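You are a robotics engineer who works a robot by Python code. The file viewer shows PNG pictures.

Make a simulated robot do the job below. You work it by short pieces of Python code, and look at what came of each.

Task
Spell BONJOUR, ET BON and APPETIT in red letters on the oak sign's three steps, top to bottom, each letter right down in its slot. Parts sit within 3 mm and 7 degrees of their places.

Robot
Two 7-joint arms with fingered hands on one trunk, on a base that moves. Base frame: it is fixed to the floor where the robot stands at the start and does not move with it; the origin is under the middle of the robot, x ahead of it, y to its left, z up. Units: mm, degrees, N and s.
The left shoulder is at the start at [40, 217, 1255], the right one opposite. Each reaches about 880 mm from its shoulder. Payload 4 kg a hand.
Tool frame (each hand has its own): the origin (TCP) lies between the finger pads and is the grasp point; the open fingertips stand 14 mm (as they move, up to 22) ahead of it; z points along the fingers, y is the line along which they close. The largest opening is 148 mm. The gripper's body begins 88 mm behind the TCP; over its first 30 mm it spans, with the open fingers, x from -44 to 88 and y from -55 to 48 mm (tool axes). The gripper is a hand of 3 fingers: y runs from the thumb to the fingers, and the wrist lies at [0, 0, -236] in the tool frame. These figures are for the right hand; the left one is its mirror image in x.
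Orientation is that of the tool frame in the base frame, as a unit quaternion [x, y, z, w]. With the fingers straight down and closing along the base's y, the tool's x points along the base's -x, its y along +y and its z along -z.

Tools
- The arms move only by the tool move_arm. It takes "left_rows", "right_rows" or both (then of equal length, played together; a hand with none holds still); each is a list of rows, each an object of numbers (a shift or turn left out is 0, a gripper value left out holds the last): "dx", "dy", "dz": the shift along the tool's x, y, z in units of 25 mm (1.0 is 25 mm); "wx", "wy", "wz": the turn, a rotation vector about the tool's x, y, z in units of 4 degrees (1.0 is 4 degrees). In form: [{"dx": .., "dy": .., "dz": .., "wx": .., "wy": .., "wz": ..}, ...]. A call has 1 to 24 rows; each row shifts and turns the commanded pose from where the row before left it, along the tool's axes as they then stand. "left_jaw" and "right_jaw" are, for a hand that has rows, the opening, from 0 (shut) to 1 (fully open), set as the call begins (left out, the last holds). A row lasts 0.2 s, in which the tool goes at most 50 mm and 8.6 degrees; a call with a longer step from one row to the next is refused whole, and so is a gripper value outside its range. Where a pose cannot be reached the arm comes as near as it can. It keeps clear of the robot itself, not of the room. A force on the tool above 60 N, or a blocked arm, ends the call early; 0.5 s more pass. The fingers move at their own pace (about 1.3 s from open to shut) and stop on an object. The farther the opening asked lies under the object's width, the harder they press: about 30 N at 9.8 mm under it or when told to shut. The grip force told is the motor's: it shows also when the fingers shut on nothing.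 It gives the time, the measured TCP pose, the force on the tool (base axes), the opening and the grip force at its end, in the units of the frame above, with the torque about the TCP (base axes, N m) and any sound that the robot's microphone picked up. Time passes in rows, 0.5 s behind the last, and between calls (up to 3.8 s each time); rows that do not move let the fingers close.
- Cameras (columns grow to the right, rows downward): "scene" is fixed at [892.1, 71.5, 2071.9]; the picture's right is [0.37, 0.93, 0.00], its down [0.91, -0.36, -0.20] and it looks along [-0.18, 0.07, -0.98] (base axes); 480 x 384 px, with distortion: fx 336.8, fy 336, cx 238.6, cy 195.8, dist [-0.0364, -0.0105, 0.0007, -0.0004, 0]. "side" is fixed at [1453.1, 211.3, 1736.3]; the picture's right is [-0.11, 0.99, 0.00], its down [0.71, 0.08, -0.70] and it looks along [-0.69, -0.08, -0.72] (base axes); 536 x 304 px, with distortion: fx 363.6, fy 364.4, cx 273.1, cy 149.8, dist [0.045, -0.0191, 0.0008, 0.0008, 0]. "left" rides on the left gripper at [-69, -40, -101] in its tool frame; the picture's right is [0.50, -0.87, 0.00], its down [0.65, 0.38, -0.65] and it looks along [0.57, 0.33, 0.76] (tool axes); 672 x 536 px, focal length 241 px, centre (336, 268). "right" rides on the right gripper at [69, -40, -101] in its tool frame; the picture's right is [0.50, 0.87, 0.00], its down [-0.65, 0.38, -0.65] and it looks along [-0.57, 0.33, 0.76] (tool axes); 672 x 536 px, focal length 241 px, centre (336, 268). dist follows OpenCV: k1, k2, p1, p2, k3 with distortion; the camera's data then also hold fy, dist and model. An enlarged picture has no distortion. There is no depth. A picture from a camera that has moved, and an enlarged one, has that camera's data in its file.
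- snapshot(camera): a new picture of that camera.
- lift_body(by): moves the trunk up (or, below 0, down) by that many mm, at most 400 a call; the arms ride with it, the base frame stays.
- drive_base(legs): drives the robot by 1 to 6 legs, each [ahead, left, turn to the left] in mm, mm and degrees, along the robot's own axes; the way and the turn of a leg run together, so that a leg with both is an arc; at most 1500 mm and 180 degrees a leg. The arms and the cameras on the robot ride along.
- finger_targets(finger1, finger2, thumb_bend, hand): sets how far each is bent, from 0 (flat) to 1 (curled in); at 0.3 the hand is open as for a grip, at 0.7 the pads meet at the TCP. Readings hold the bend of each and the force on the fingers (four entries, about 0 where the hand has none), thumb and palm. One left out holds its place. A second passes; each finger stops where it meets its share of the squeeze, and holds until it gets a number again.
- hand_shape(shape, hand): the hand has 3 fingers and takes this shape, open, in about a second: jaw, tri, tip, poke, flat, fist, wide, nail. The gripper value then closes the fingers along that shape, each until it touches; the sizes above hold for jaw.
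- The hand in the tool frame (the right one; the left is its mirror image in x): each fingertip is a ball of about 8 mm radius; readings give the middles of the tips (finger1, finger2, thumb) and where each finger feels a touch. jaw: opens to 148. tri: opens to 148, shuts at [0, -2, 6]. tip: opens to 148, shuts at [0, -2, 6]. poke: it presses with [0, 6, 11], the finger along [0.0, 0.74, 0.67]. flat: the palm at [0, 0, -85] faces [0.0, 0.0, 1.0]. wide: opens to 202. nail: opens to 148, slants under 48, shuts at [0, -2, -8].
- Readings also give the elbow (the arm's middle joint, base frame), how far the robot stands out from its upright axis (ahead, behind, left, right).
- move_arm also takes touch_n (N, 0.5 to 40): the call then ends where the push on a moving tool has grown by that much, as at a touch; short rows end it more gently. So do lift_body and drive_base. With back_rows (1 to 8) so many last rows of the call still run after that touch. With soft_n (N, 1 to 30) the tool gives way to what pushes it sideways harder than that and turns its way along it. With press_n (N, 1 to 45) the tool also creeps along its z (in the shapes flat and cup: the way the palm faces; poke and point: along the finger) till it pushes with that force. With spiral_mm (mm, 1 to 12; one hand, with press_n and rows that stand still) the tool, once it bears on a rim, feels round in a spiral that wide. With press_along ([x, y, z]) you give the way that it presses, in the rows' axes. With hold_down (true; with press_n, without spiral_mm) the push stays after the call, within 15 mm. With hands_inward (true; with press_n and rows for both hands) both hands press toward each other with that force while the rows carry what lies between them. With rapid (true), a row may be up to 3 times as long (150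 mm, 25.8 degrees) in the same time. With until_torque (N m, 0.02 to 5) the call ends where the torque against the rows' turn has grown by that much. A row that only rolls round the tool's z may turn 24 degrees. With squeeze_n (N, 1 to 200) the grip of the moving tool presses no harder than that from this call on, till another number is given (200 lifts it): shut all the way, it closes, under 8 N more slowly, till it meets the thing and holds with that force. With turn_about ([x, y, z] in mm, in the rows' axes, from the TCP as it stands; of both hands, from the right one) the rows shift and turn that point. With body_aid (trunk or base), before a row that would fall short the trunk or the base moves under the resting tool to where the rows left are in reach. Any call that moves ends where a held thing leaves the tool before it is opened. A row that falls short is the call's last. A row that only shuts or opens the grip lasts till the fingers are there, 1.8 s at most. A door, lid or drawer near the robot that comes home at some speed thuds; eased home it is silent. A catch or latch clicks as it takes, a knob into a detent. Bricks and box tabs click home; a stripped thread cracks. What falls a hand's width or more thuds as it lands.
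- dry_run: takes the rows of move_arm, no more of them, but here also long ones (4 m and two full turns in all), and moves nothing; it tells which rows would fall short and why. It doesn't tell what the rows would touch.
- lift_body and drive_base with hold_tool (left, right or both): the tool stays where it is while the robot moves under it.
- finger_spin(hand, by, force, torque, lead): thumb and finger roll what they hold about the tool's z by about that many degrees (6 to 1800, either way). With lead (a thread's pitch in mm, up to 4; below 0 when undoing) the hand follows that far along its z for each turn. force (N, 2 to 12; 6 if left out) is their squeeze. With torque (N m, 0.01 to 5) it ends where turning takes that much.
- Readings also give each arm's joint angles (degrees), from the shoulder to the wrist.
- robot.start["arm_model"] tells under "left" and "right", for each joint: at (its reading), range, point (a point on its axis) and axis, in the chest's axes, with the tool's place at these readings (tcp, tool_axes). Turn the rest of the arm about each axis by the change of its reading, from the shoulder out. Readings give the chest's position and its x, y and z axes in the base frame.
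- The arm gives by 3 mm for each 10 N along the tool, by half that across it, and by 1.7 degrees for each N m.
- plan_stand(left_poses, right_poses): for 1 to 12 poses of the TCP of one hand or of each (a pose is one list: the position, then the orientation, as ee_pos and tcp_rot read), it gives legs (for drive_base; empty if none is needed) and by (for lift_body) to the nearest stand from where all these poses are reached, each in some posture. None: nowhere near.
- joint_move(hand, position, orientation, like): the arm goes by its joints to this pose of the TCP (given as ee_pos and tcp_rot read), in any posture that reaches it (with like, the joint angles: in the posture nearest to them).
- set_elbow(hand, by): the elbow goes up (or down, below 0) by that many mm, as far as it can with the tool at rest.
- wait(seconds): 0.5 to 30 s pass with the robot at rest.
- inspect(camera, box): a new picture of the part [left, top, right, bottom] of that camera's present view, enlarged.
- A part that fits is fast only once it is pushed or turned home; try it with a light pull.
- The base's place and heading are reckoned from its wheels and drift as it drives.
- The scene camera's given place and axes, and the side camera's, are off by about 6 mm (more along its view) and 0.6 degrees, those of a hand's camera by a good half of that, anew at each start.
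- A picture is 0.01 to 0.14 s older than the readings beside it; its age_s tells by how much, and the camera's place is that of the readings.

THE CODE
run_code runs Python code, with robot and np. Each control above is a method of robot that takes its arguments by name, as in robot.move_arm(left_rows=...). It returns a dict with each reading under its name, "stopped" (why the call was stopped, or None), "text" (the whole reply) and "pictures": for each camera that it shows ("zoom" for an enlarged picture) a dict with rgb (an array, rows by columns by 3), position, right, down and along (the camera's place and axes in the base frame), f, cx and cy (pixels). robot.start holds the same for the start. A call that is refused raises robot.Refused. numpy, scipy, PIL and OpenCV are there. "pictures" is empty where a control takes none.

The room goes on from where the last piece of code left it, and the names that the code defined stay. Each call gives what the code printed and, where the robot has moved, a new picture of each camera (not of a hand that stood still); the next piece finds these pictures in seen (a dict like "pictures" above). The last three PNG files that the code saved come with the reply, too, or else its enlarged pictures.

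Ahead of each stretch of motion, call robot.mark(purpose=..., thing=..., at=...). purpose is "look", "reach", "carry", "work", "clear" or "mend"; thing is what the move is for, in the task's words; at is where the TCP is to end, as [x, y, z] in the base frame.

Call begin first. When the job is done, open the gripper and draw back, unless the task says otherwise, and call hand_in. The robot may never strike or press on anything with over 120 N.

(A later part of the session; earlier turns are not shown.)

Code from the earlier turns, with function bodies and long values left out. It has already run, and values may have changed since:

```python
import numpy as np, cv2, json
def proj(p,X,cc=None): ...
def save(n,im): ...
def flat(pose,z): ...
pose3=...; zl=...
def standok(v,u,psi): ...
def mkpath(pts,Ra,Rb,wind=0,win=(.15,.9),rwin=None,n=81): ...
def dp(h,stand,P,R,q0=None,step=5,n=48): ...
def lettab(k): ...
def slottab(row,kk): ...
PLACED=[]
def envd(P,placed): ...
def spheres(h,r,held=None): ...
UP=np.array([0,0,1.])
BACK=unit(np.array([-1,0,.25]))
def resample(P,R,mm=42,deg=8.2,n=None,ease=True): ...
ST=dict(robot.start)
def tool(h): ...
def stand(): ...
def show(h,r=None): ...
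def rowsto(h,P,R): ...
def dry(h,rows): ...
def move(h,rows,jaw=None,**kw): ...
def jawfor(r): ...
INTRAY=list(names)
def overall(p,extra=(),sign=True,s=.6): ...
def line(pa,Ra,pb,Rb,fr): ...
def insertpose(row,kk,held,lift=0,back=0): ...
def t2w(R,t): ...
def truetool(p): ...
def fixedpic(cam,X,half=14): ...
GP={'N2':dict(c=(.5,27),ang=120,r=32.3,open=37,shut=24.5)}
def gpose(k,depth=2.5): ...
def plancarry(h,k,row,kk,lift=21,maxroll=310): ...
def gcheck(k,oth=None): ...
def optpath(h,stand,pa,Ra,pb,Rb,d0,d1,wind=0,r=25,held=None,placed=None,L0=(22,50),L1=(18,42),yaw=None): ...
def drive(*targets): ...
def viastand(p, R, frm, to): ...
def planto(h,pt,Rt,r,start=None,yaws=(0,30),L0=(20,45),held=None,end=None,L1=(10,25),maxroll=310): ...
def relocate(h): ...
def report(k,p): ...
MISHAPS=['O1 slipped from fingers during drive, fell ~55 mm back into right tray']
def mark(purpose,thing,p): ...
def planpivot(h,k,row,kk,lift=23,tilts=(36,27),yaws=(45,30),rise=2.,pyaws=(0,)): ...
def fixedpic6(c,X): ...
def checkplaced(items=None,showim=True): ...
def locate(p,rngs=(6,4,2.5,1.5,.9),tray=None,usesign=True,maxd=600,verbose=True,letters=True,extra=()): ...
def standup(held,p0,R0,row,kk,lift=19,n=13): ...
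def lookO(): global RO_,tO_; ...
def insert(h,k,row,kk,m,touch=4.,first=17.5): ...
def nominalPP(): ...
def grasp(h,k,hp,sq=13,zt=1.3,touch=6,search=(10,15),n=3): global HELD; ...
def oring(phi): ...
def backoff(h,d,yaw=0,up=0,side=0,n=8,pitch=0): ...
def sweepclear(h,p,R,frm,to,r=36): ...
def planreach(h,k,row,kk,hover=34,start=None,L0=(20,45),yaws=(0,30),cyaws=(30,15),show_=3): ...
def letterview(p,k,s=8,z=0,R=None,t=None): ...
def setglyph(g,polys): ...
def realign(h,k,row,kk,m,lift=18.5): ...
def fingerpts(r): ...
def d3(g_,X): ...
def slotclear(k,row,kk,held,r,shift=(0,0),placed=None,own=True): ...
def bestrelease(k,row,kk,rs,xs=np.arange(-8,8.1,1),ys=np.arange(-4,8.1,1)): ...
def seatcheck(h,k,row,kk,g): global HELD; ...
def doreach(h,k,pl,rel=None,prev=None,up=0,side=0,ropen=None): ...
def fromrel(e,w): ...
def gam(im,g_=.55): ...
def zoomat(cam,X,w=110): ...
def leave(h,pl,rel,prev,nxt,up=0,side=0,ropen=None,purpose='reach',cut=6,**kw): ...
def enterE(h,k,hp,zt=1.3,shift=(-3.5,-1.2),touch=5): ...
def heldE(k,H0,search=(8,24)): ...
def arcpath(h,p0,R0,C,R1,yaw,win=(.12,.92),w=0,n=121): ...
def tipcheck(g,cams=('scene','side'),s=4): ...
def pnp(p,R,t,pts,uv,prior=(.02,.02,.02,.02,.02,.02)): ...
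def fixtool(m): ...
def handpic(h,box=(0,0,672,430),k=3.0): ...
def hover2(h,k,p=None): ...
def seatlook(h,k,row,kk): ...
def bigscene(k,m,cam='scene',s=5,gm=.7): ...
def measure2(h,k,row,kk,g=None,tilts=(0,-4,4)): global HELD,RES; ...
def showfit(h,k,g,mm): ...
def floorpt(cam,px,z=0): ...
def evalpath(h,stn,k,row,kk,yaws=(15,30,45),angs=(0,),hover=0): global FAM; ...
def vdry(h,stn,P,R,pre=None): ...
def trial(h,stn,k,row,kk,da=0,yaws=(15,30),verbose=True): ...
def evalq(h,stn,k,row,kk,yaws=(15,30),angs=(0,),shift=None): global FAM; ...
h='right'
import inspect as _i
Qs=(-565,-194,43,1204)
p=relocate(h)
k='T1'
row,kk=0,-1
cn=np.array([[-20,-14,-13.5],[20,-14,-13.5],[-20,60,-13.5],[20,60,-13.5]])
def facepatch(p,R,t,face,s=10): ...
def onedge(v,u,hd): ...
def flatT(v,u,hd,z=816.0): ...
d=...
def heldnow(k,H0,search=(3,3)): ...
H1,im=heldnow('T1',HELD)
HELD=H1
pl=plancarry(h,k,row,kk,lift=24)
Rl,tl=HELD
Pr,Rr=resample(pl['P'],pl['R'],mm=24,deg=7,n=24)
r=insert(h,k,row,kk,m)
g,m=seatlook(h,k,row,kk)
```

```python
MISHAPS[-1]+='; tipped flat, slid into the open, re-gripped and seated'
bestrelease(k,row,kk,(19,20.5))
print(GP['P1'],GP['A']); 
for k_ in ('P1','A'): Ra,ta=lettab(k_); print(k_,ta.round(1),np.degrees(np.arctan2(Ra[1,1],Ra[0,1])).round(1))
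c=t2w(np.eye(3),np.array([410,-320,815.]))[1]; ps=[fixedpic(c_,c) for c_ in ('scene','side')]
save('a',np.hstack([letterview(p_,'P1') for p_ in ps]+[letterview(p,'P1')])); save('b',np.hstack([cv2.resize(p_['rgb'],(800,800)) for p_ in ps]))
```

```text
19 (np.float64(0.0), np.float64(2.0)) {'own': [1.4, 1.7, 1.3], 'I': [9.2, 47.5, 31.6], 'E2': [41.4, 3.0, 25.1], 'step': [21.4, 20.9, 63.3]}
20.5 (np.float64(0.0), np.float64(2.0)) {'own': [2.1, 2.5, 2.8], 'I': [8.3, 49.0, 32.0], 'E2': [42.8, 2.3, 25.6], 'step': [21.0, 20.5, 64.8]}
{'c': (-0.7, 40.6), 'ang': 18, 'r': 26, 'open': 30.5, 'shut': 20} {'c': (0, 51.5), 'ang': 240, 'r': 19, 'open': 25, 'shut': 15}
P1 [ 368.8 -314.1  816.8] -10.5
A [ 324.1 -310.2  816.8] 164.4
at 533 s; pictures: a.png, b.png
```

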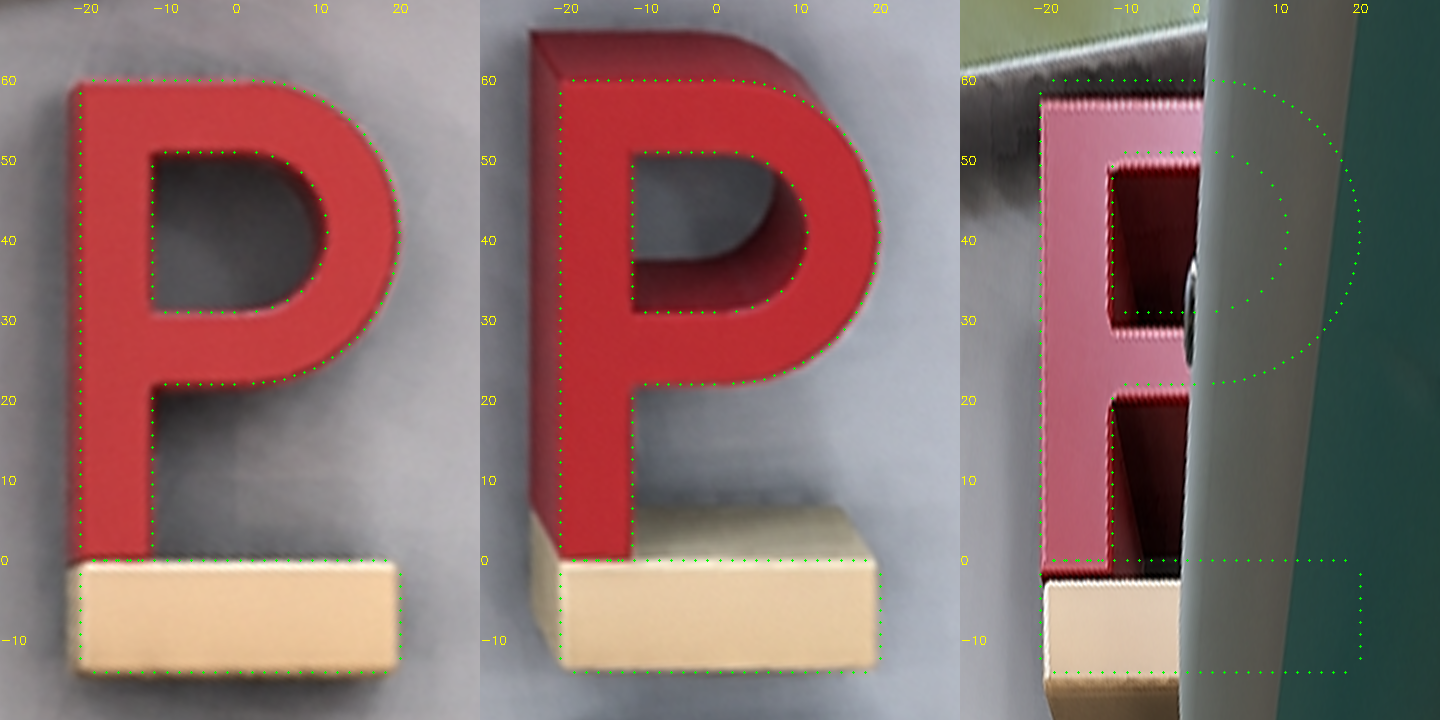

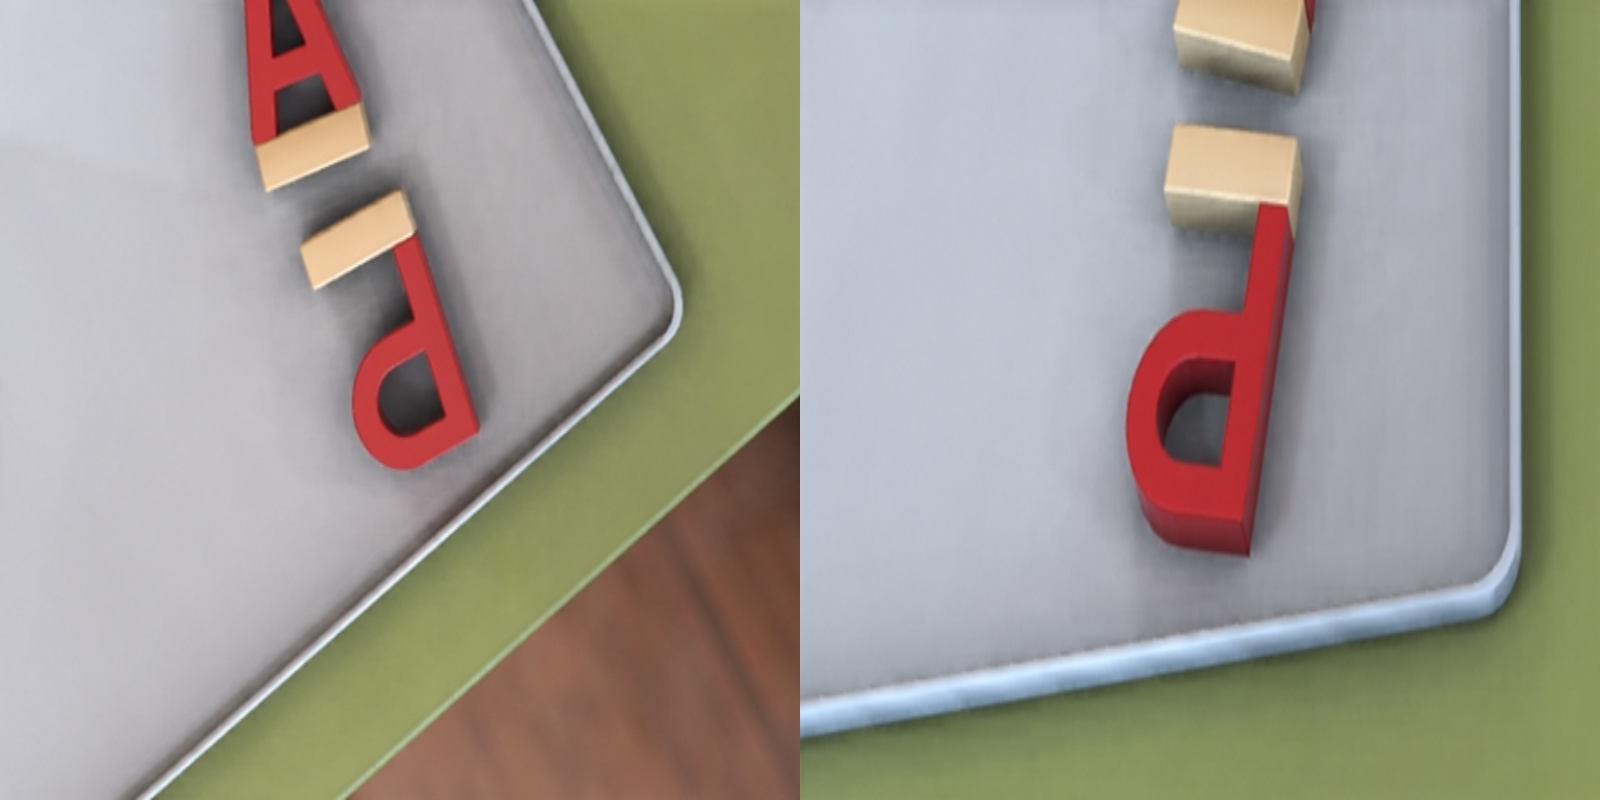

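```python
def lv2(p,k,z,s=6):
    R,t=flat(pose3[k],zl); xs=np.arange(-35,45,1/s); ys=np.arange(105,30,-1/s); X,Y=np.meshgrid(xs,ys); P=np.c_[X.ravel(),Y.ravel(),np.full(X.size,z)]@R.T+t
    uv=proj(p,P).astype(np.float32).reshape(X.shape+(2,)); im=np.ascontiguousarray(cv2.remap(p['rgb'],uv[...,0],uv[...,1],cv2.INTER_CUBIC))
    for y in range(40,105,10): cv2.putText(im,str(y),(0,int((105-y)*s)+4),0,.4,(255,0,0),1); cv2.line(im,(int(40*s),int((105-y)*s)),(int(44*s),int((105-y)*s)),(0,0,255),1)
    return im
save('a',np.vstack([np.hstack([lv2(p_,'P1',z) for z in (0,-3,-6)]) for p_ in ps]))
```

```text
at 533 s; pictures: a.png
```

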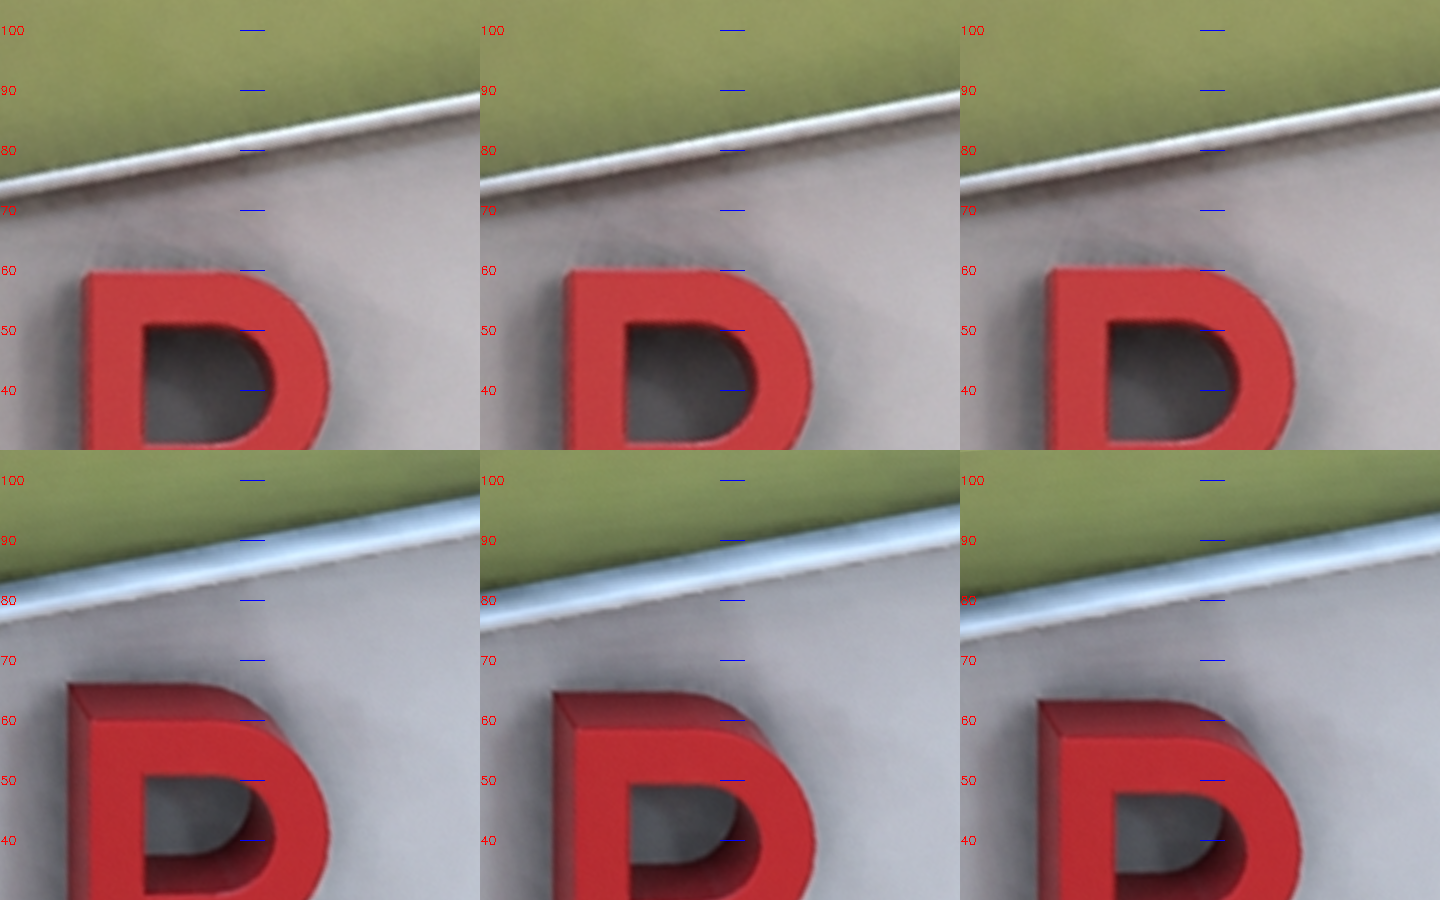

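```python
PLACED.append(('T1',0,-1)); nominalPP()
GP['P1'].update(ang=16,open=30,c=(-.7,40.4)); gcheck('P1')
cur=stand(); pt,Rt=gpose('P1'); Ra,ta=lettab('P1'); ph=ta+Ra@pt+[0,0,40]; Rh=Ra@Rt; print(np.round(cur,1),ph.round())
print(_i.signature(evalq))
for nv in (-378,-400,-420):
    N3=(nv,-200,43,cur[3]); pp,Rp=viastand(ph,Rh,cur,N3); pl=planto(h,pp,Rp,30,yaws=(20,),L0=(30,50))
    if pl is not None:
        a=resample(pl['P'],pl['R'],n=20,ease=False); d=dry(h,rowsto(h,np.vstack([a[0],pp-[0,0,22],pp-[0,0,45]]),np.concatenate([a[1],[Rp]*2])))
    print(nv,pp.round(),'descend:',d if pl is not None else 'no path',sweepclear(h,pp,Rp,cur,N3,r=30))
```

```text
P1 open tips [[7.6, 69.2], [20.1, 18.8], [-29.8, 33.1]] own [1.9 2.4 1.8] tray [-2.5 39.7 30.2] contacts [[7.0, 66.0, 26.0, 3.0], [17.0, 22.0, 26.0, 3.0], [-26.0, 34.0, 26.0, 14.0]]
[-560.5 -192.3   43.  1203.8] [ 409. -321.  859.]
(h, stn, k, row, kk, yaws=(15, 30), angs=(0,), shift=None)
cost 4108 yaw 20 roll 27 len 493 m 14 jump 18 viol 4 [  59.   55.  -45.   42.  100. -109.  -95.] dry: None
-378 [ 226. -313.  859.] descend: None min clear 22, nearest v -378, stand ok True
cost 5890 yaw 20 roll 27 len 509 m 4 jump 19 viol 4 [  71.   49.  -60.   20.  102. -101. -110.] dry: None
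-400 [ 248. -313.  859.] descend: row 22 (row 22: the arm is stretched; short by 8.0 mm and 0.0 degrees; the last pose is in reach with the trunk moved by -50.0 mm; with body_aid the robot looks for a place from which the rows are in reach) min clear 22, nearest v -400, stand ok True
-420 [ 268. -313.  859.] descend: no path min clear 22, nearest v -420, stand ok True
at 533 s; pictures: scene, side
```

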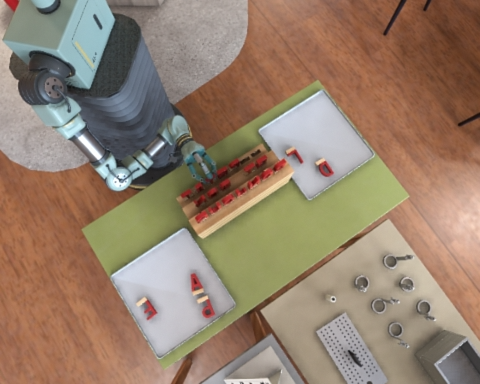

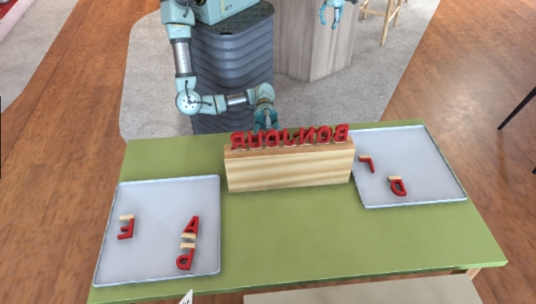

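```python
N3=(-379,-200,43,cur[3]); pp,Rp=viastand(ph,Rh,cur,N3); pl=planto(h,pp,Rp,30,yaws=(20,),L0=(32,52))
Pr,Rr=resample(pl['P'],pl['R']); p0,R0=tool(h); print((Pr-p0)[:5].round(1)); SP,SR=spheres(h,30); print([round(float((envd(P_+SP@R_.T,PLACED)-SR).min())) for P_,R_ in zip(Pr,Rr)])
r=leave(h,pl,20.5,'T','P',up=1.5,side=0,ropen=30); checkplaced(); nominalPP()
```

```text
cost 4168 yaw 20 roll 27 len 495 m 14 jump 18 viol 3 [  60.   55.  -45.   42.  100. -109.  -95.] dry: None
[[-15.    0.    0. ]
 [-40.1   0.6   2.2]
 [-45.    1.9   7.1]
 [-45.5   2.8  12. ]
 [-44.8   2.8  17.1]]
[-8, 17, 23, 25, 26, 26, 27, 27, 28, 30, 29, 27, 31, 26, 37, 27, 39, 52, 36, 22]
right t 541.0 stop None p [ 228.3 -313.1  859.2] z [-0. -0. -1.] F [-0.1, 0.4, -0.1] gap 42.8 grip 0.0 ff [0.0, 0.1, 0.1, 0.0, 0.0, 0.0] 
   tips [[26.6, 15.3, 6.4], [-26.0, 14.6, 6.3], [0.3, -30.6, 6.6]] r [30.7 29.8 30.6] q [  53.   51.  -22.   44.   89. -120.  -93.] elb [ -41. -390. 1084.]
    right joints allow a turn about the tool's z of : [260.0, -80.0]
23 rows err [ 1.1 -0.5 -0.1]
placed T1 [1.1 0.9 2.1] [ 0.4 -0.7 -0.2] [112] 0.13
at 541 s; pictures: scene, right, side, c.png
```

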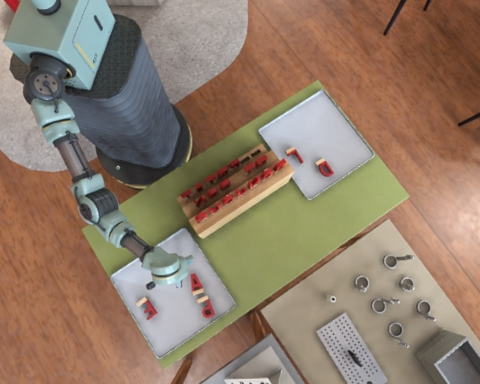

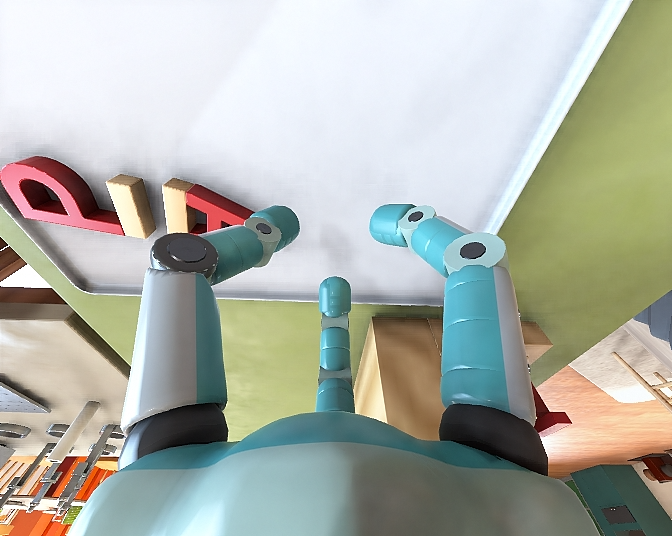

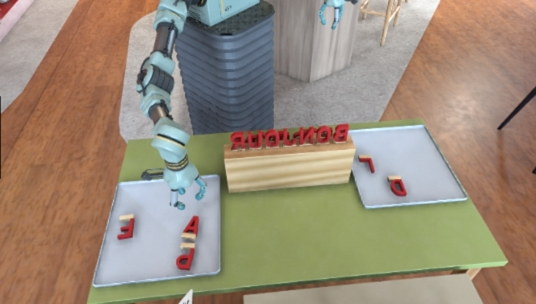

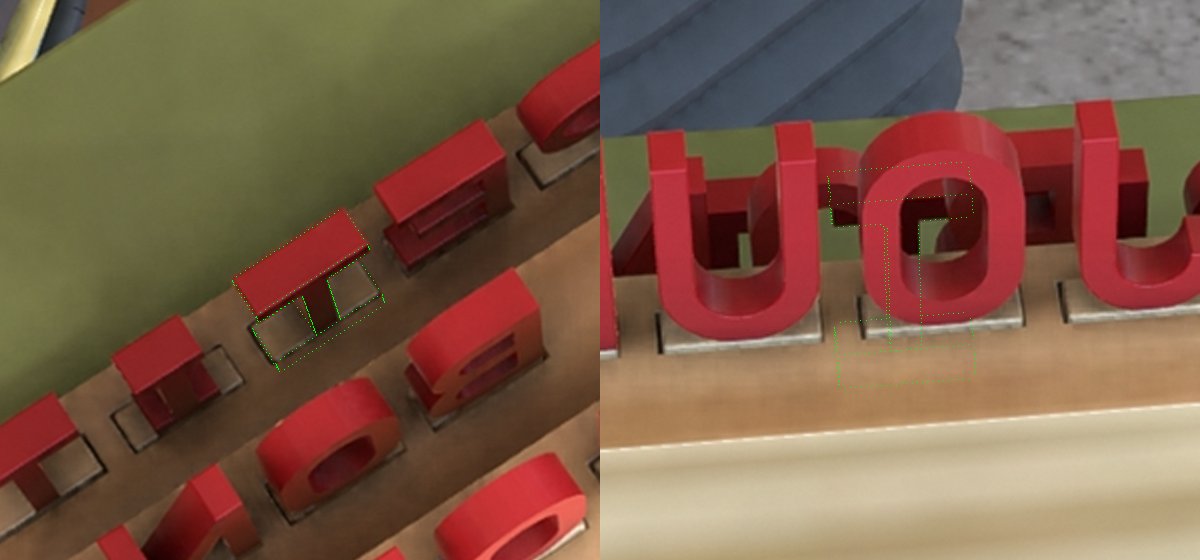

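```python
k='P1'; row,kk=0,2; mark('reach','letter P',ph); r=drive(N3[:3]); p=relocate(h); show(h); print(np.round(stand(),1)); hp=hover2(h,k,p)
```

```text
legs [[124.0, -126.0, 0.0]] -> [-378.4 -203.4   43.  1201.4] None
coarse (np.float64(4.601784309516653), 0, array([4., 4., 0.]), np.float64(1.321192878084576)) 93
drift [ 1.05  0.85  0.   -0.53] nz [ 0.  0.  0.  0.  0. -0.]
locate [-1.23 -0.37  1.87 -0.15  0.36  0.08] med 0.055 [('P1', 211)] 15
drift [ 0.81 -0.89  0.   -0.36] nz [-0.6  -1.29  1.07 -0.15  0.25  0.21]
right t 543.4 stop None p [ 403.7 -325.2  860.3] z [ 0.  0. -1.] F [-0.1, -0.1, 0.5] gap 42.8 grip 0.1 ff [0.0, 0.1, 0.0, 0.0, 0.1, 0.0] 
   tips [[26.6, 15.3, 6.4], [-26.0, 14.6, 6.3], [0.3, -30.6, 6.6]] r [30.7 29.8 30.6] q [  53.   52.  -22.   45.   90. -120.  -92.] elb [ 134. -402. 1082.]
[-383.2 -207.6   43.2 1201.4]
locate [ 0.25 -0.8   0.99  0.    0.    0.  ] med 0.058 [('P1', 208)] 12
letter refit [208] [0.1 0.  0. ] 0.05
true-read [-1.14 -0.47 -1.76] [ 0.    0.05 -0.04]
P1 at [ 368.7 -314.2  816.8] heading -10.3 tips in letter [[26.6, 13.4, 35.3], [-23.8, 28.4, 35.4], [13.9, 64.7, 35.1]] tcp [ 5.2 35.4 41.7]
at 543 s; pictures: scene, right, left, side, a.png
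```

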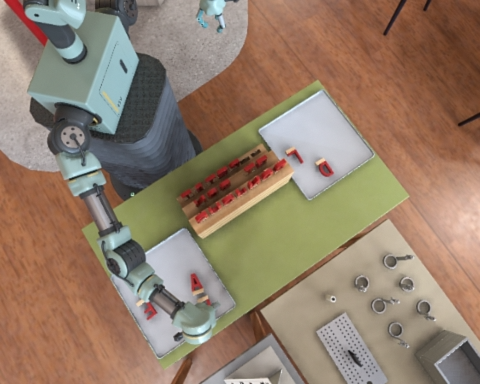

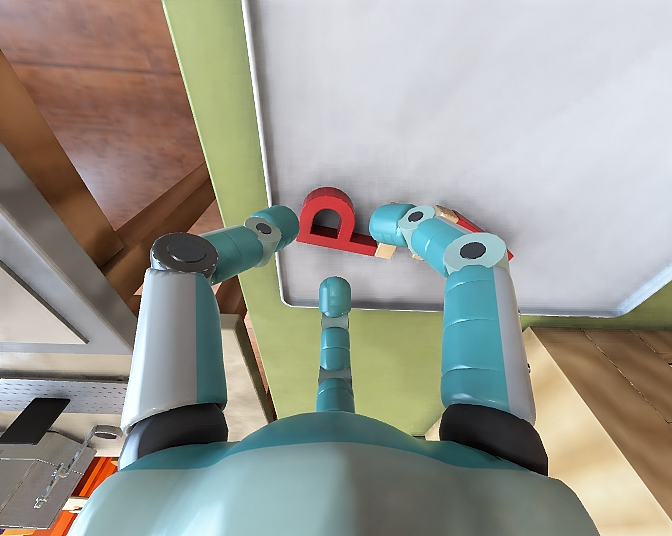

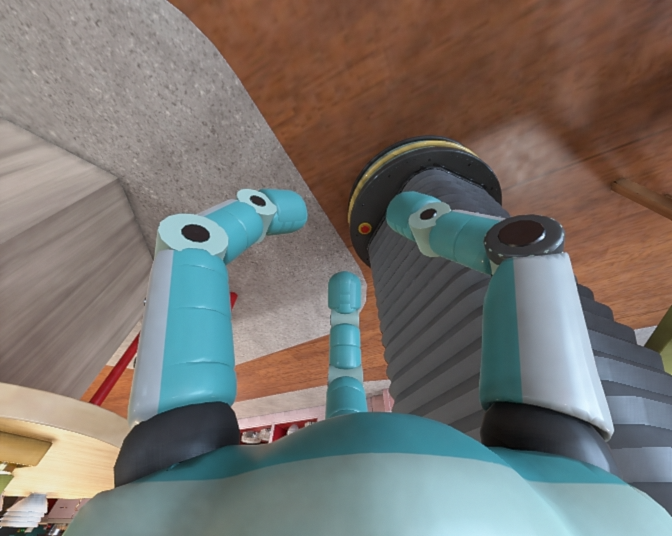

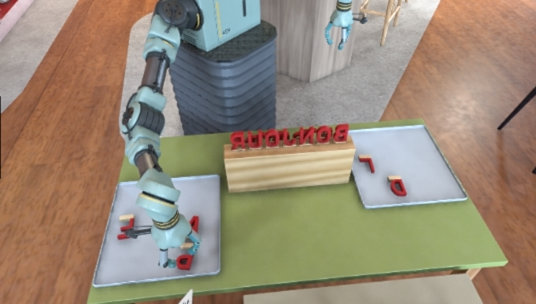

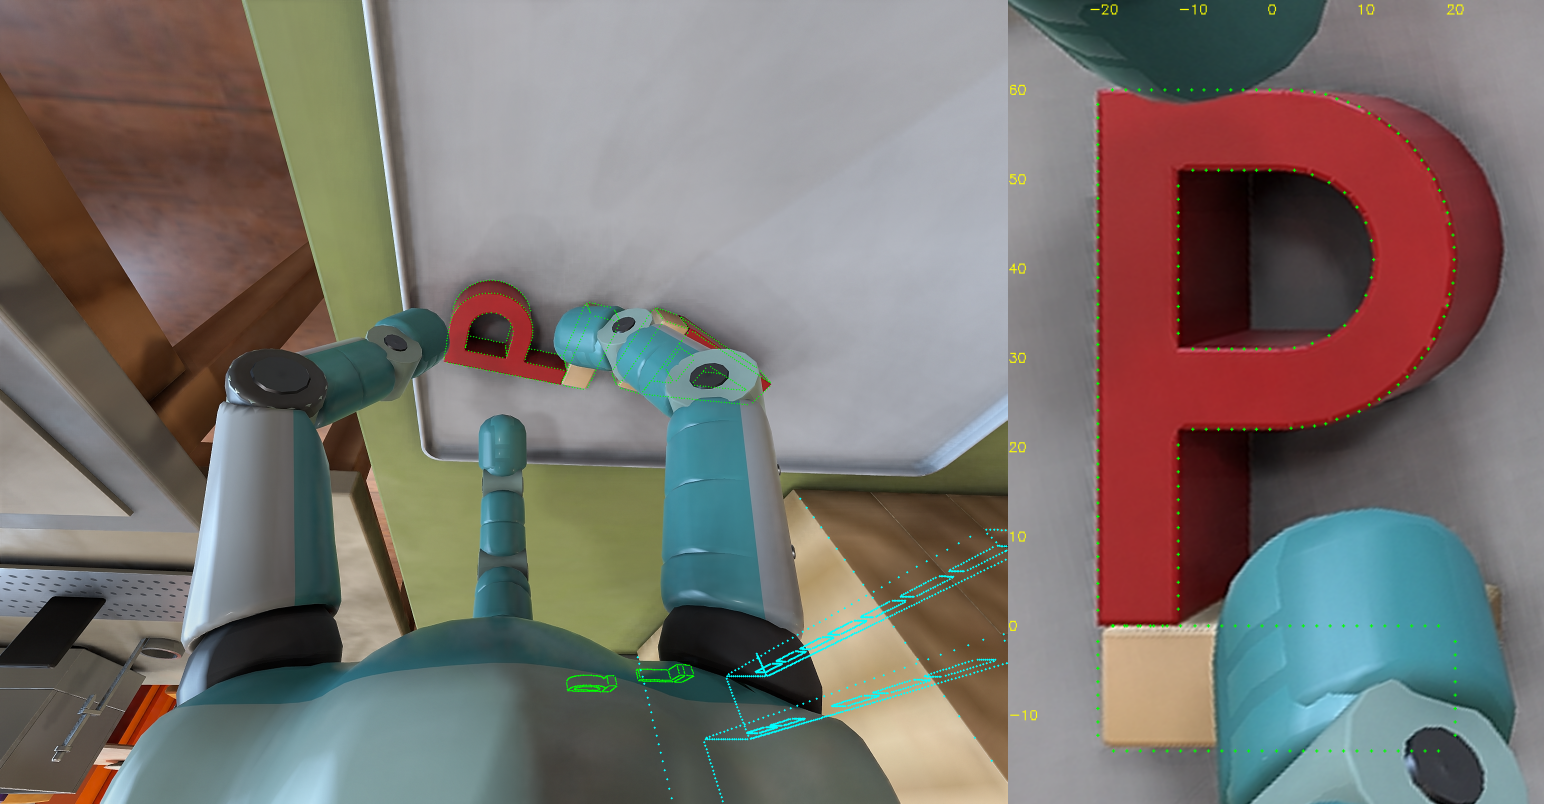

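```python
pt,Rt=gpose(k,-1); Ra,ta=lettab(k); tp,tR=truetool(hp); p0,R0=tool(h); pr=p0+(ta+Ra@pt-tp)
d=dry(h,rowsto(h,*line(p0,R0,pr,Ra@Rt@tR.T@R0,[.5,1]))); print(d)
if d is None: r=grasp(h,k,hp,12,zt=1.0)
```

```text
None
err above [-0.5 -1.2  1. ]
right t 546.3 stop None p [ 410.5 -320.2  819.2] z [-0. -0. -1.] F [-1.5, 0.0, 2.3] gap 42.0 grip 0.1 ff [1.0, 0.5, 0.0, 0.1, 1.6, 0.0] 
   tips [[26.6, 15.3, 6.4], [-26.0, 14.6, 6.3], [0.2, -29.1, 5.0]] r [30.7 29.8 29.1] q [  56.   47.  -24.   33.   81. -109. -103.] elb [ 137. -373. 1080.]
    right_touch : [[25.9, 14.2, 14.8], [-26.5, 13.1, 15.0], [-4.9, -36.2, 8.4]]
    right joints allow a turn about the tool's z of : [280.0, -70.0]
err [ 0.8  0.1 -0.4]
not closing: high or side touch [ 0.75  0.08 -0.39] [[25.9, 14.2, 14.8], [-26.5, 13.1, 15.0], [-4.9, -36.2, 8.4]]
at 546 s; pictures: scene, right, side
```

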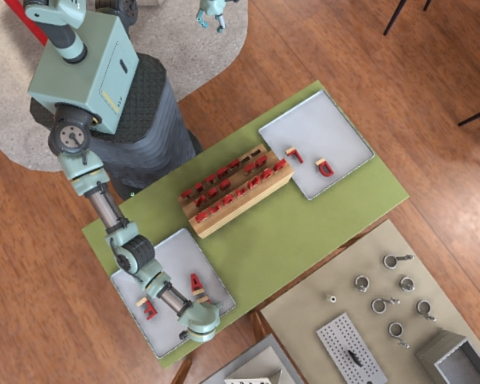

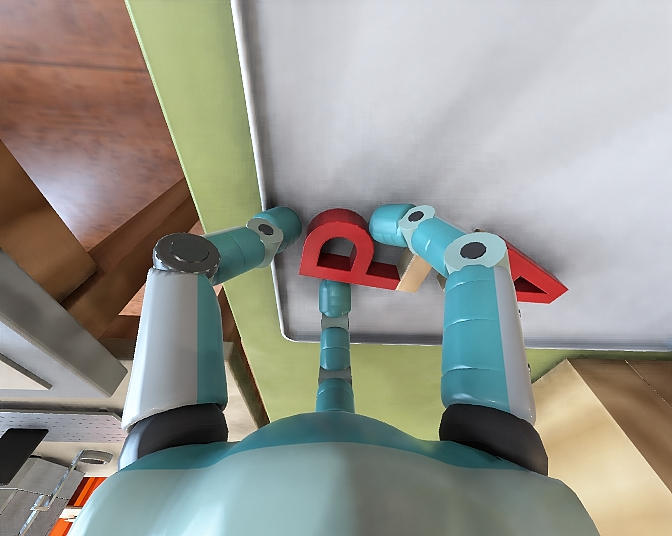

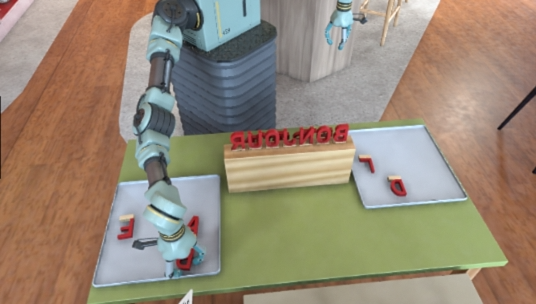

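```python
p1,R1=tool(h); mark('work','letter P',p1)
r=move(h,rowsto(h,np.array([p1+[-.5,0,0],p1+[-.8,0,-.2],p1+[-.8,0,-.2]]),[R1]*3),jaw=jawfor(GP[k]['shut']),squeeze_n=12); show(h,r)
pt,Rt=gpose(k,0.); HELD,im=heldnow(k,(Rt.T,-Rt.T@pt),search=(6,10)); save('a',im)
```

```text
right t 547.4 stop None p [ 410.8 -319.8  818.8] z [-0. -0. -1.] F [-0.1, -1.2, 2.1] gap 35.5 grip 11.9 ff [13.6, 10.1, 0.0, 0.1, 10.8, 0.0] 
   tips [[22.0, 12.4, 5.8], [-22.4, 12.1, 4.9], [0.0, -24.0, 5.2]] r [25.3 25.5 24. ] q [  55.   48.  -24.   34.   82. -109. -103.] elb [ 136. -377. 1078.]
    right_touch : [[18.5, 9.3, 6.8], [-16.4, 11.4, 5.0], [0.7, -19.3, 4.8]]
    right joints allow a turn about the tool's z of : [280.0, -70.0]
held n [190] med 0.04 tips in letter [[16.5, 21.4, -6.4], [-25.6, 35.7, -5.7], [7.1, 62.9, -6.1]] sdf [6.  5.6 3.7] turn [0.5 0.1 2.3]
tcp in letter [-0.5 40.2 -0.8]
at 547 s; pictures: scene, right, side, a.png
```

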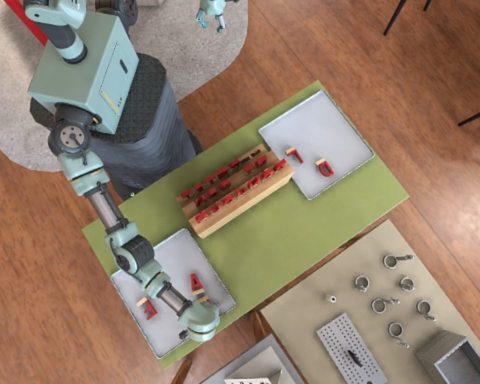

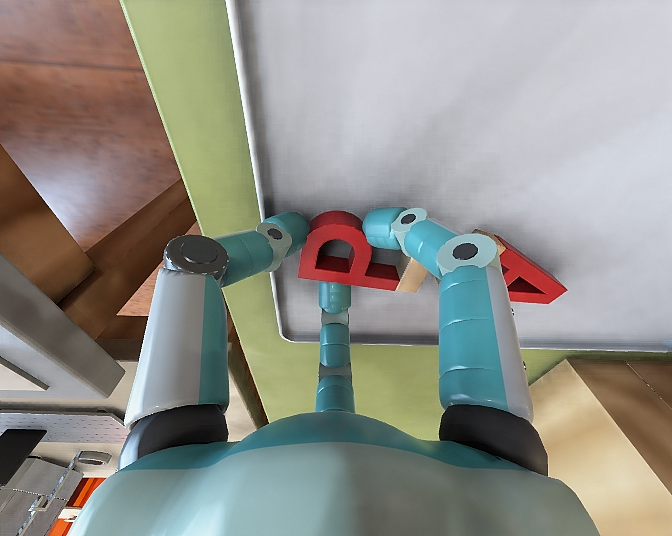

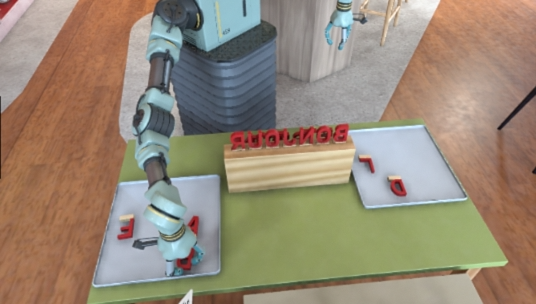

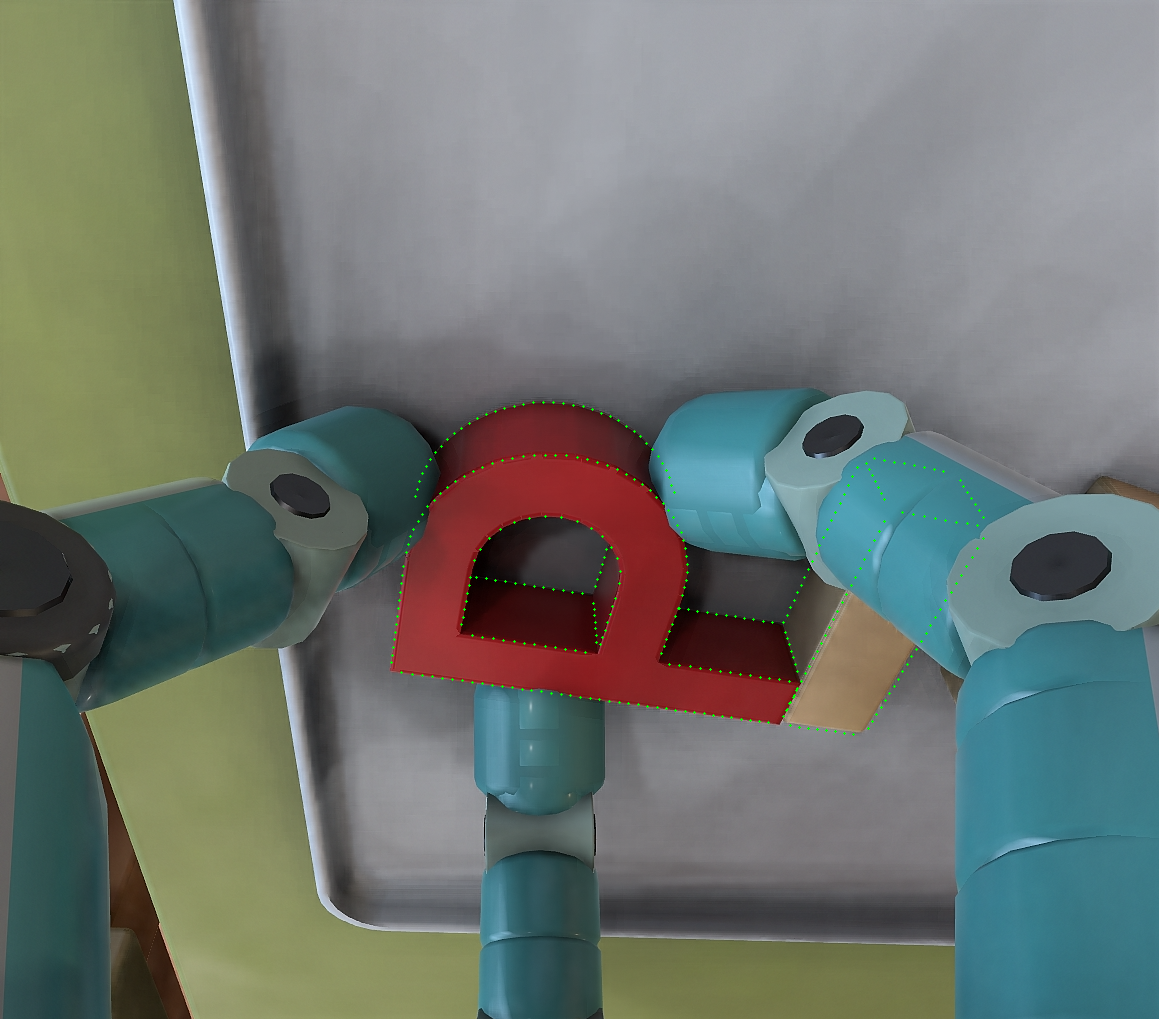

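```python
p1,R1=tool(h); cur=stand(); Rl,tl=HELD; pb,Rb_=insertpose(row,kk,HELD,lift=24); q0=np.array(ST[h+'_joint angles'])
for Q_ in ((-565,-194,43),(-565,-170,43)):
  for yw in (30,15):
    Q4=(*Q_,cur[3]); ps_,Rs_=viastand(p1+[0,0,42],R1,Q4,cur); r1=mkpath([ps_,pb],Rs_,Rb_,0,n=2)[2]
    pl=optpath(h,Q4,ps_,Rs_,pb,Rb_,UP,BACK,0,r=25.5,held=(-Rl.T@tl,Rl.T),yaw=yw); d=dp(h,Q4,pl['P'],pl['R'],q0=q0,step=10)
    a=resample(pl['P'],pl['R'],n=20,ease=False); V=[viastand(P_,R_,cur,Q4) for P_,R_ in zip(np.vstack([a[0],pb-[0,0,24]]),list(a[1])+[Rb_])]
    print(Q_,yw,'roll %d viol %.0f'%(pl['roll'],pl['viol']),d and (round(d['m']),round(d['jump']),d['q'][-1].round()),dry(h,rowsto(h,np.array([p1+[0,0,42]]+[v[0] for v in V]),[R1]+[v[1] for v in V])))
print(sweepclear(h,p1+[0,0,42],R1,cur,Qs,r=27)); bestrelease(k,row,kk,(28,29.5))
```

```text
(-565, -194, 43) 30 roll -7 viol 2 (15, 13, array([  55.,   10.,  -92.,   72.,   31., -142.,    2.])) None
(-565, -194, 43) 15 roll -7 viol 1 (11, 14, array([  76.,    1., -133.,   72.,   78., -144.,   35.])) None
(-565, -170, 43) 30 roll -7 viol 2 (16, 14, array([  46.,   13.,  -79.,   79.,   13., -137.,  -11.])) None
(-565, -170, 43) 15 roll -7 viol 2 (5, 21, array([  46.,   13.,  -79.,   79.,   13., -137.,  -11.])) None
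min clear 23, nearest v -383, stand ok True
28 (np.float64(0.0), np.float64(1.0)) {'own': [-0.3, -0.4, 0.4], 'P2': [-0.9, 40.8, 15.5], 'step': [-0.1, 23.9, 61.4]}
29.5 (np.float64(-1.0), np.float64(2.0)) {'own': [-0.2, 2.1, 2.5], 'P2': [-0.7, 40.8, 17.0], 'step': [0.1, 24.7, 63.8]}
at 547 s; pictures: scene, side
```

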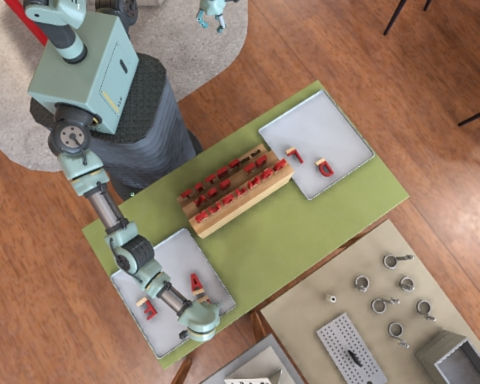

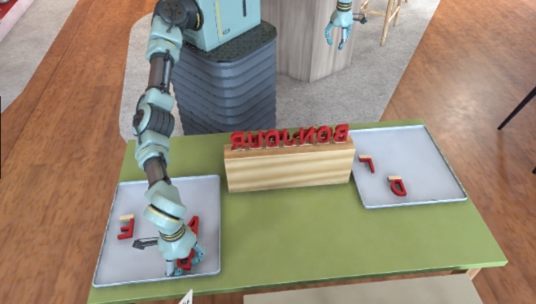

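```python
import time; t0=time.time()
for st_ in [(v_,u_,ps_,cur[3]) for v_ in (-520,) for u_ in (-200,-150,-100) for ps_ in (30,43,55)]:
    print(st_[:3],standok(*st_[:3]),evalq(h,st_,'A',0,3),round(time.time()-t0))
```

```text
(-520, -200, 30) True None 11
(-520, -200, 43) True (6735, 'a240 y15 r-195 m11 j21 q7 -56>-111 Ez1069') 22
(-520, -200, 55) True (9951, 'a240 y30 r-195 m5 j24 q7 -49>-88 Ez1100') 37
(-520, -150, 30) True None 48
(-520, -150, 43) True (8791, 'a240 y15 r-195 m5 j20 q7 -66>-90 Ez1099') 63
(-520, -150, 55) True (17931, 'a240 y30 r-195 m4 j53 q7 -52>-150 Ez915') 78
(-520, -100, 30) True None 90
(-520, -100, 43) True (12983, 'a240 y30 r-195 m3 j38 q7 -65>-147 Ez927') 105
(-520, -100, 55) True (14600, 'a240 y30 r-195 m5 j43 q7 -63>-157 Ez894') 116
at 547 s; pictures: none, as the robot has not moved
```

```python
def chain(Q4,ywP=30,ywR=20,ywA=15):
    ps_,Rs_=viastand(p1+[0,0,42],R1,Q4,cur); c1=optpath(h,Q4,ps_,Rs_,pb,Rb_,UP,BACK,0,r=25.5,held=(-Rl.T@tl,Rl.T),yaw=ywP); d1=dp(h,Q4,c1['P'],c1['R'],q0=q0,step=10)
    pt,Rt=gpose('A',0); Ra,ta=lettab('A'); pa=ta+Ra@pt; RA=Ra@Rt; Rb3,tb3=slottab(0,3); pe=tb3+Rb3@pt+[0,0,22]; Re=Rb3@Rt; PL=PLACED+[('P1',0,2)]; res=[]
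    r1=mkpath([pb,pa],Rb_,RA,0,n=2)[2]; r2=mkpath([pa,pe],RA,Re,0,n=2)[2]
    w2=min((-1,0,1),key=lambda w:abs(r2+360*w+195)); c3=optpath(h,Q4,pa,RA,pe,Re,UP,BACK,w2,r=19,held=(pt,Rt),yaw=ywA,placed=PL)
    for w in (-1,0,1):
        if abs(r1+360*w)>310: continue
        c2=optpath(h,Q4,pb-[0,0,22],Rb_,pa+[0,0,34],RA,np.array([-1.,0,0]),UP,w,r=25,L0=(32,52),L1=(10,25),yaw=ywR,placed=PL)
        d2=d1 and dp(h,Q4,c2['P'],c2['R'],q0=d1['q'][-1],step=10); d3_=d2 and dp(h,Q4,c3['P'],c3['R'],q0=d2['q'][-1],step=10)
        a,b,c=[resample(c_['P'],c_['R'],n=n_,ease=False) for c_,n_ in ((c1,6),(c2,6),(c3,9))]
        P=np.vstack([a[0],b[0],pa,c[0],pe-[0,0,22]]); R=list(a[1])+list(b[1])+[RA]+list(c[1])+[Re]; V=[viastand(P_,R_,cur,Q4) for P_,R_ in zip(P,R)]
        dd=dry(h,rowsto(h,np.array([p1+[0,0,42]]+[v[0] for v in V]),[R1]+[v[1] for v in V]))
        print(Q4[:3],'rolls',round(c2['roll']),round(c3['roll']),[d and (round(d['m']),round(d['jump']),d['q'][-1].round().astype(int).tolist()) for d in (d1,d2,d3_)],'\n     ',dd)
for Q_ in ((-520,-200,43),(-522,-215,45),(-523,-190,46)): chain((*Q_,cur[3]))
```

```text
(-520, -200, 43) rolls -303 -196 [(8, 18, [51, 7, -88, 75, 32, -152, 5]), (0, 319, [64, 51, -49, 35, 98, -106, -49]), (12, 13, [74, -9, -132, 61, 79, -142, -110])] 
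      row 10, 11, 12, 13, 14, 15, 16 (row 10: the arm would meet the robot's body; short by 52.0 mm and 37.0 degrees; another posture of the arm reaches the last pose; with body_aid the robot looks for a place from which the rows are in reach)
(-520, -200, 43) rolls 57 -196 [(8, 18, [51, 7, -88, 75, 32, -152, 5]), (5, 41, [72, 53, -77, 35, 115, -96, -52]), (12, 13, [74, -9, -132, 61, 79, -142, -110])] 
      None
(-522, -215, 45) rolls -303 -196 [(8, 22, [51, 7, -87, 73, 31, -150, 4]), (1, 319, [58, 49, -30, 36, 87, -113, -47]), (14, 13, [73, -8, -131, 58, 77, -140, -113])] 
      row 10, 11, 12, 13, 14, 15, 16 (row 10: the arm would meet the robot's body; short by 51.0 mm and 35.0 degrees; another posture of the arm reaches the last pose; with body_aid the robot looks for a place from which the rows are in reach)
(-522, -215, 45) rolls 57 -196 [(8, 22, [51, 7, -87, 73, 31, -150, 4]), (0, 41, [75, 55, -87, 36, 120, -93, -51]), (14, 13, [73, -8, -131, 58, 77, -140, -113])] 
      None
(-523, -190, 46) rolls -303 -196 [(4, 21, [42, 10, -74, 80, 11, -144, -11]), (2, 327, [69, 59, -74, 38, 114, -97, -51]), (6, 19, [75, -4, -132, 68, 87, -150, -100])] 
      row 11, 12, 13, 14, 15, 16, 17 (row 11: joint 6, 7 at its end (1 is at the shoulder); short by 33.0 mm and 18.0 degrees; another posture of the arm reaches the last pose; with body_aid the robot looks for a place from which the rows are in reach)
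(-523, -190, 46) rolls 57 -196 [(4, 21, [42, 10, -74, 80, 11, -144, -11]), (6, 50, [56, 54, -34, 38, 93, -111, -48]), (6, 19, [75, -4, -132, 68, 87, -150, -100])] 
      None
at 547 s; pictures: scene, side
```

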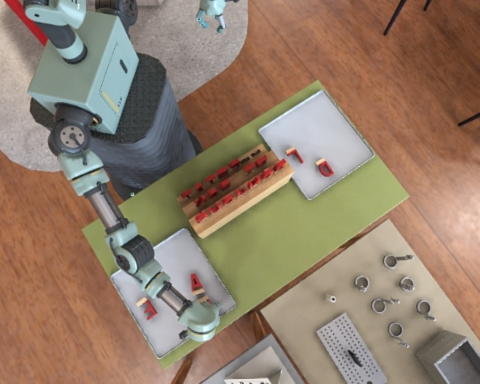

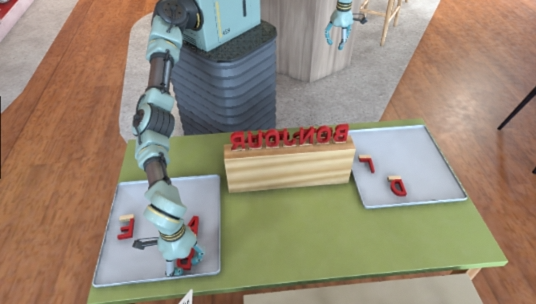

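```python
mark('carry','letter P',insertpose(row,kk,HELD,lift=2)[0]); Q5=(-524,-207,44)
r=move(h,rowsto(h,np.array([p1+[0,0,z] for z in (4,13,27,42)]),[R1]*4)); show(h,r); H1,im=heldnow(k,HELD)
ok=r['stopped'] is None and np.linalg.norm(H1[1]-HELD[1])<1.2 and min(np.array(ST[h+'_finger forces'])[[0,1,4]])>6; print(ok)
if ok:
    HELD=H1; INTRAY.remove('P1'); r=drive(Q5); p=relocate(h); show(h); print(np.round(stand(),1)); H1,im=heldnow(k,HELD); save('a',overall(p,s=.5))
```

```text
right t 548.8 stop None p [ 408.8 -318.7  861. ] z [ 0.  0. -1.] F [-0.5, 0.0, 0.9] gap 35.5 grip 12.0 ff [11.3, 10.6, 0.0, 0.0, 10.3, 0.0] 
   tips [[22.0, 12.4, 5.8], [-22.4, 12.1, 4.9], [0.0, -24.0, 5.2]] r [25.3 25.5 24. ] q [  55.   50.  -22.   42.   87. -120.  -94.] elb [ 134. -393. 1084.]
    right_touch : [[17.9, 10.5, 5.2], [-16.9, 11.2, 5.5], [1.0, -19.3, 5.2]]
    right joints allow a turn about the tool's z of : [260.0, -70.0]
held n [193] med 0.06 tips in letter [[16.8, 21.6, -6.2], [-25.4, 35.4, -5.6], [7.0, 62.9, -6.1]] sdf [6.1 5.4 3.7] turn [ 0.1  0.1 -0.5]
tcp in letter [-0.4 40.2 -0.7]
True
legs [[-107.0, 99.0, 1.0]] -> [-525.6 -209.2   44.  1200.2] None
coarse (np.float64(3.9538607844164897), 0, array([0., 0., 0.]), np.float64(1.420775021112263)) 105
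drift [ 0.81 -0.89  0.   -0.36] nz [-0. -0.  0. -0.  0.  0.]
locate [ 2.4   1.97 -0.97  0.39 -0.38  0.1 ] med 0.115 [('A', 141)] 47
drift [-0.1   3.68  0.   -0.68] nz [ 0.4   1.85 -1.06  0.38 -0.17 -0.15]
right t 551.0 stop None p [ 263.  -309.2  861.2] z [ 0.  0. -1.] F [0.4, -0.3, -0.7] gap 35.5 grip 11.9 ff [12.0, 10.4, 0.1, 0.0, 10.1, 0.1] 
   tips [[22.0, 12.4, 5.8], [-21.0, 12.7, 5.6], [0.0, -24.0, 5.2]] r [25.3 24.5 24. ] q [  54.   50.  -22.   43.   87. -120.  -94.] elb [  -8. -384. 1086.]
[-526.6 -204.7   43.7 1200.2]
held n [189] med 0.07 tips in letter [[16.6, 21.5, -6.1], [-24.3, 34.8, -6.2], [7.2, 63.0, -6.0]] sdf [6.  4.3 3.8] turn [ 0.  -0.1  0.6]
tcp in letter [-0.4 40.3 -0.6]
at 551 s; pictures: scene, right, left, side, a.png
```

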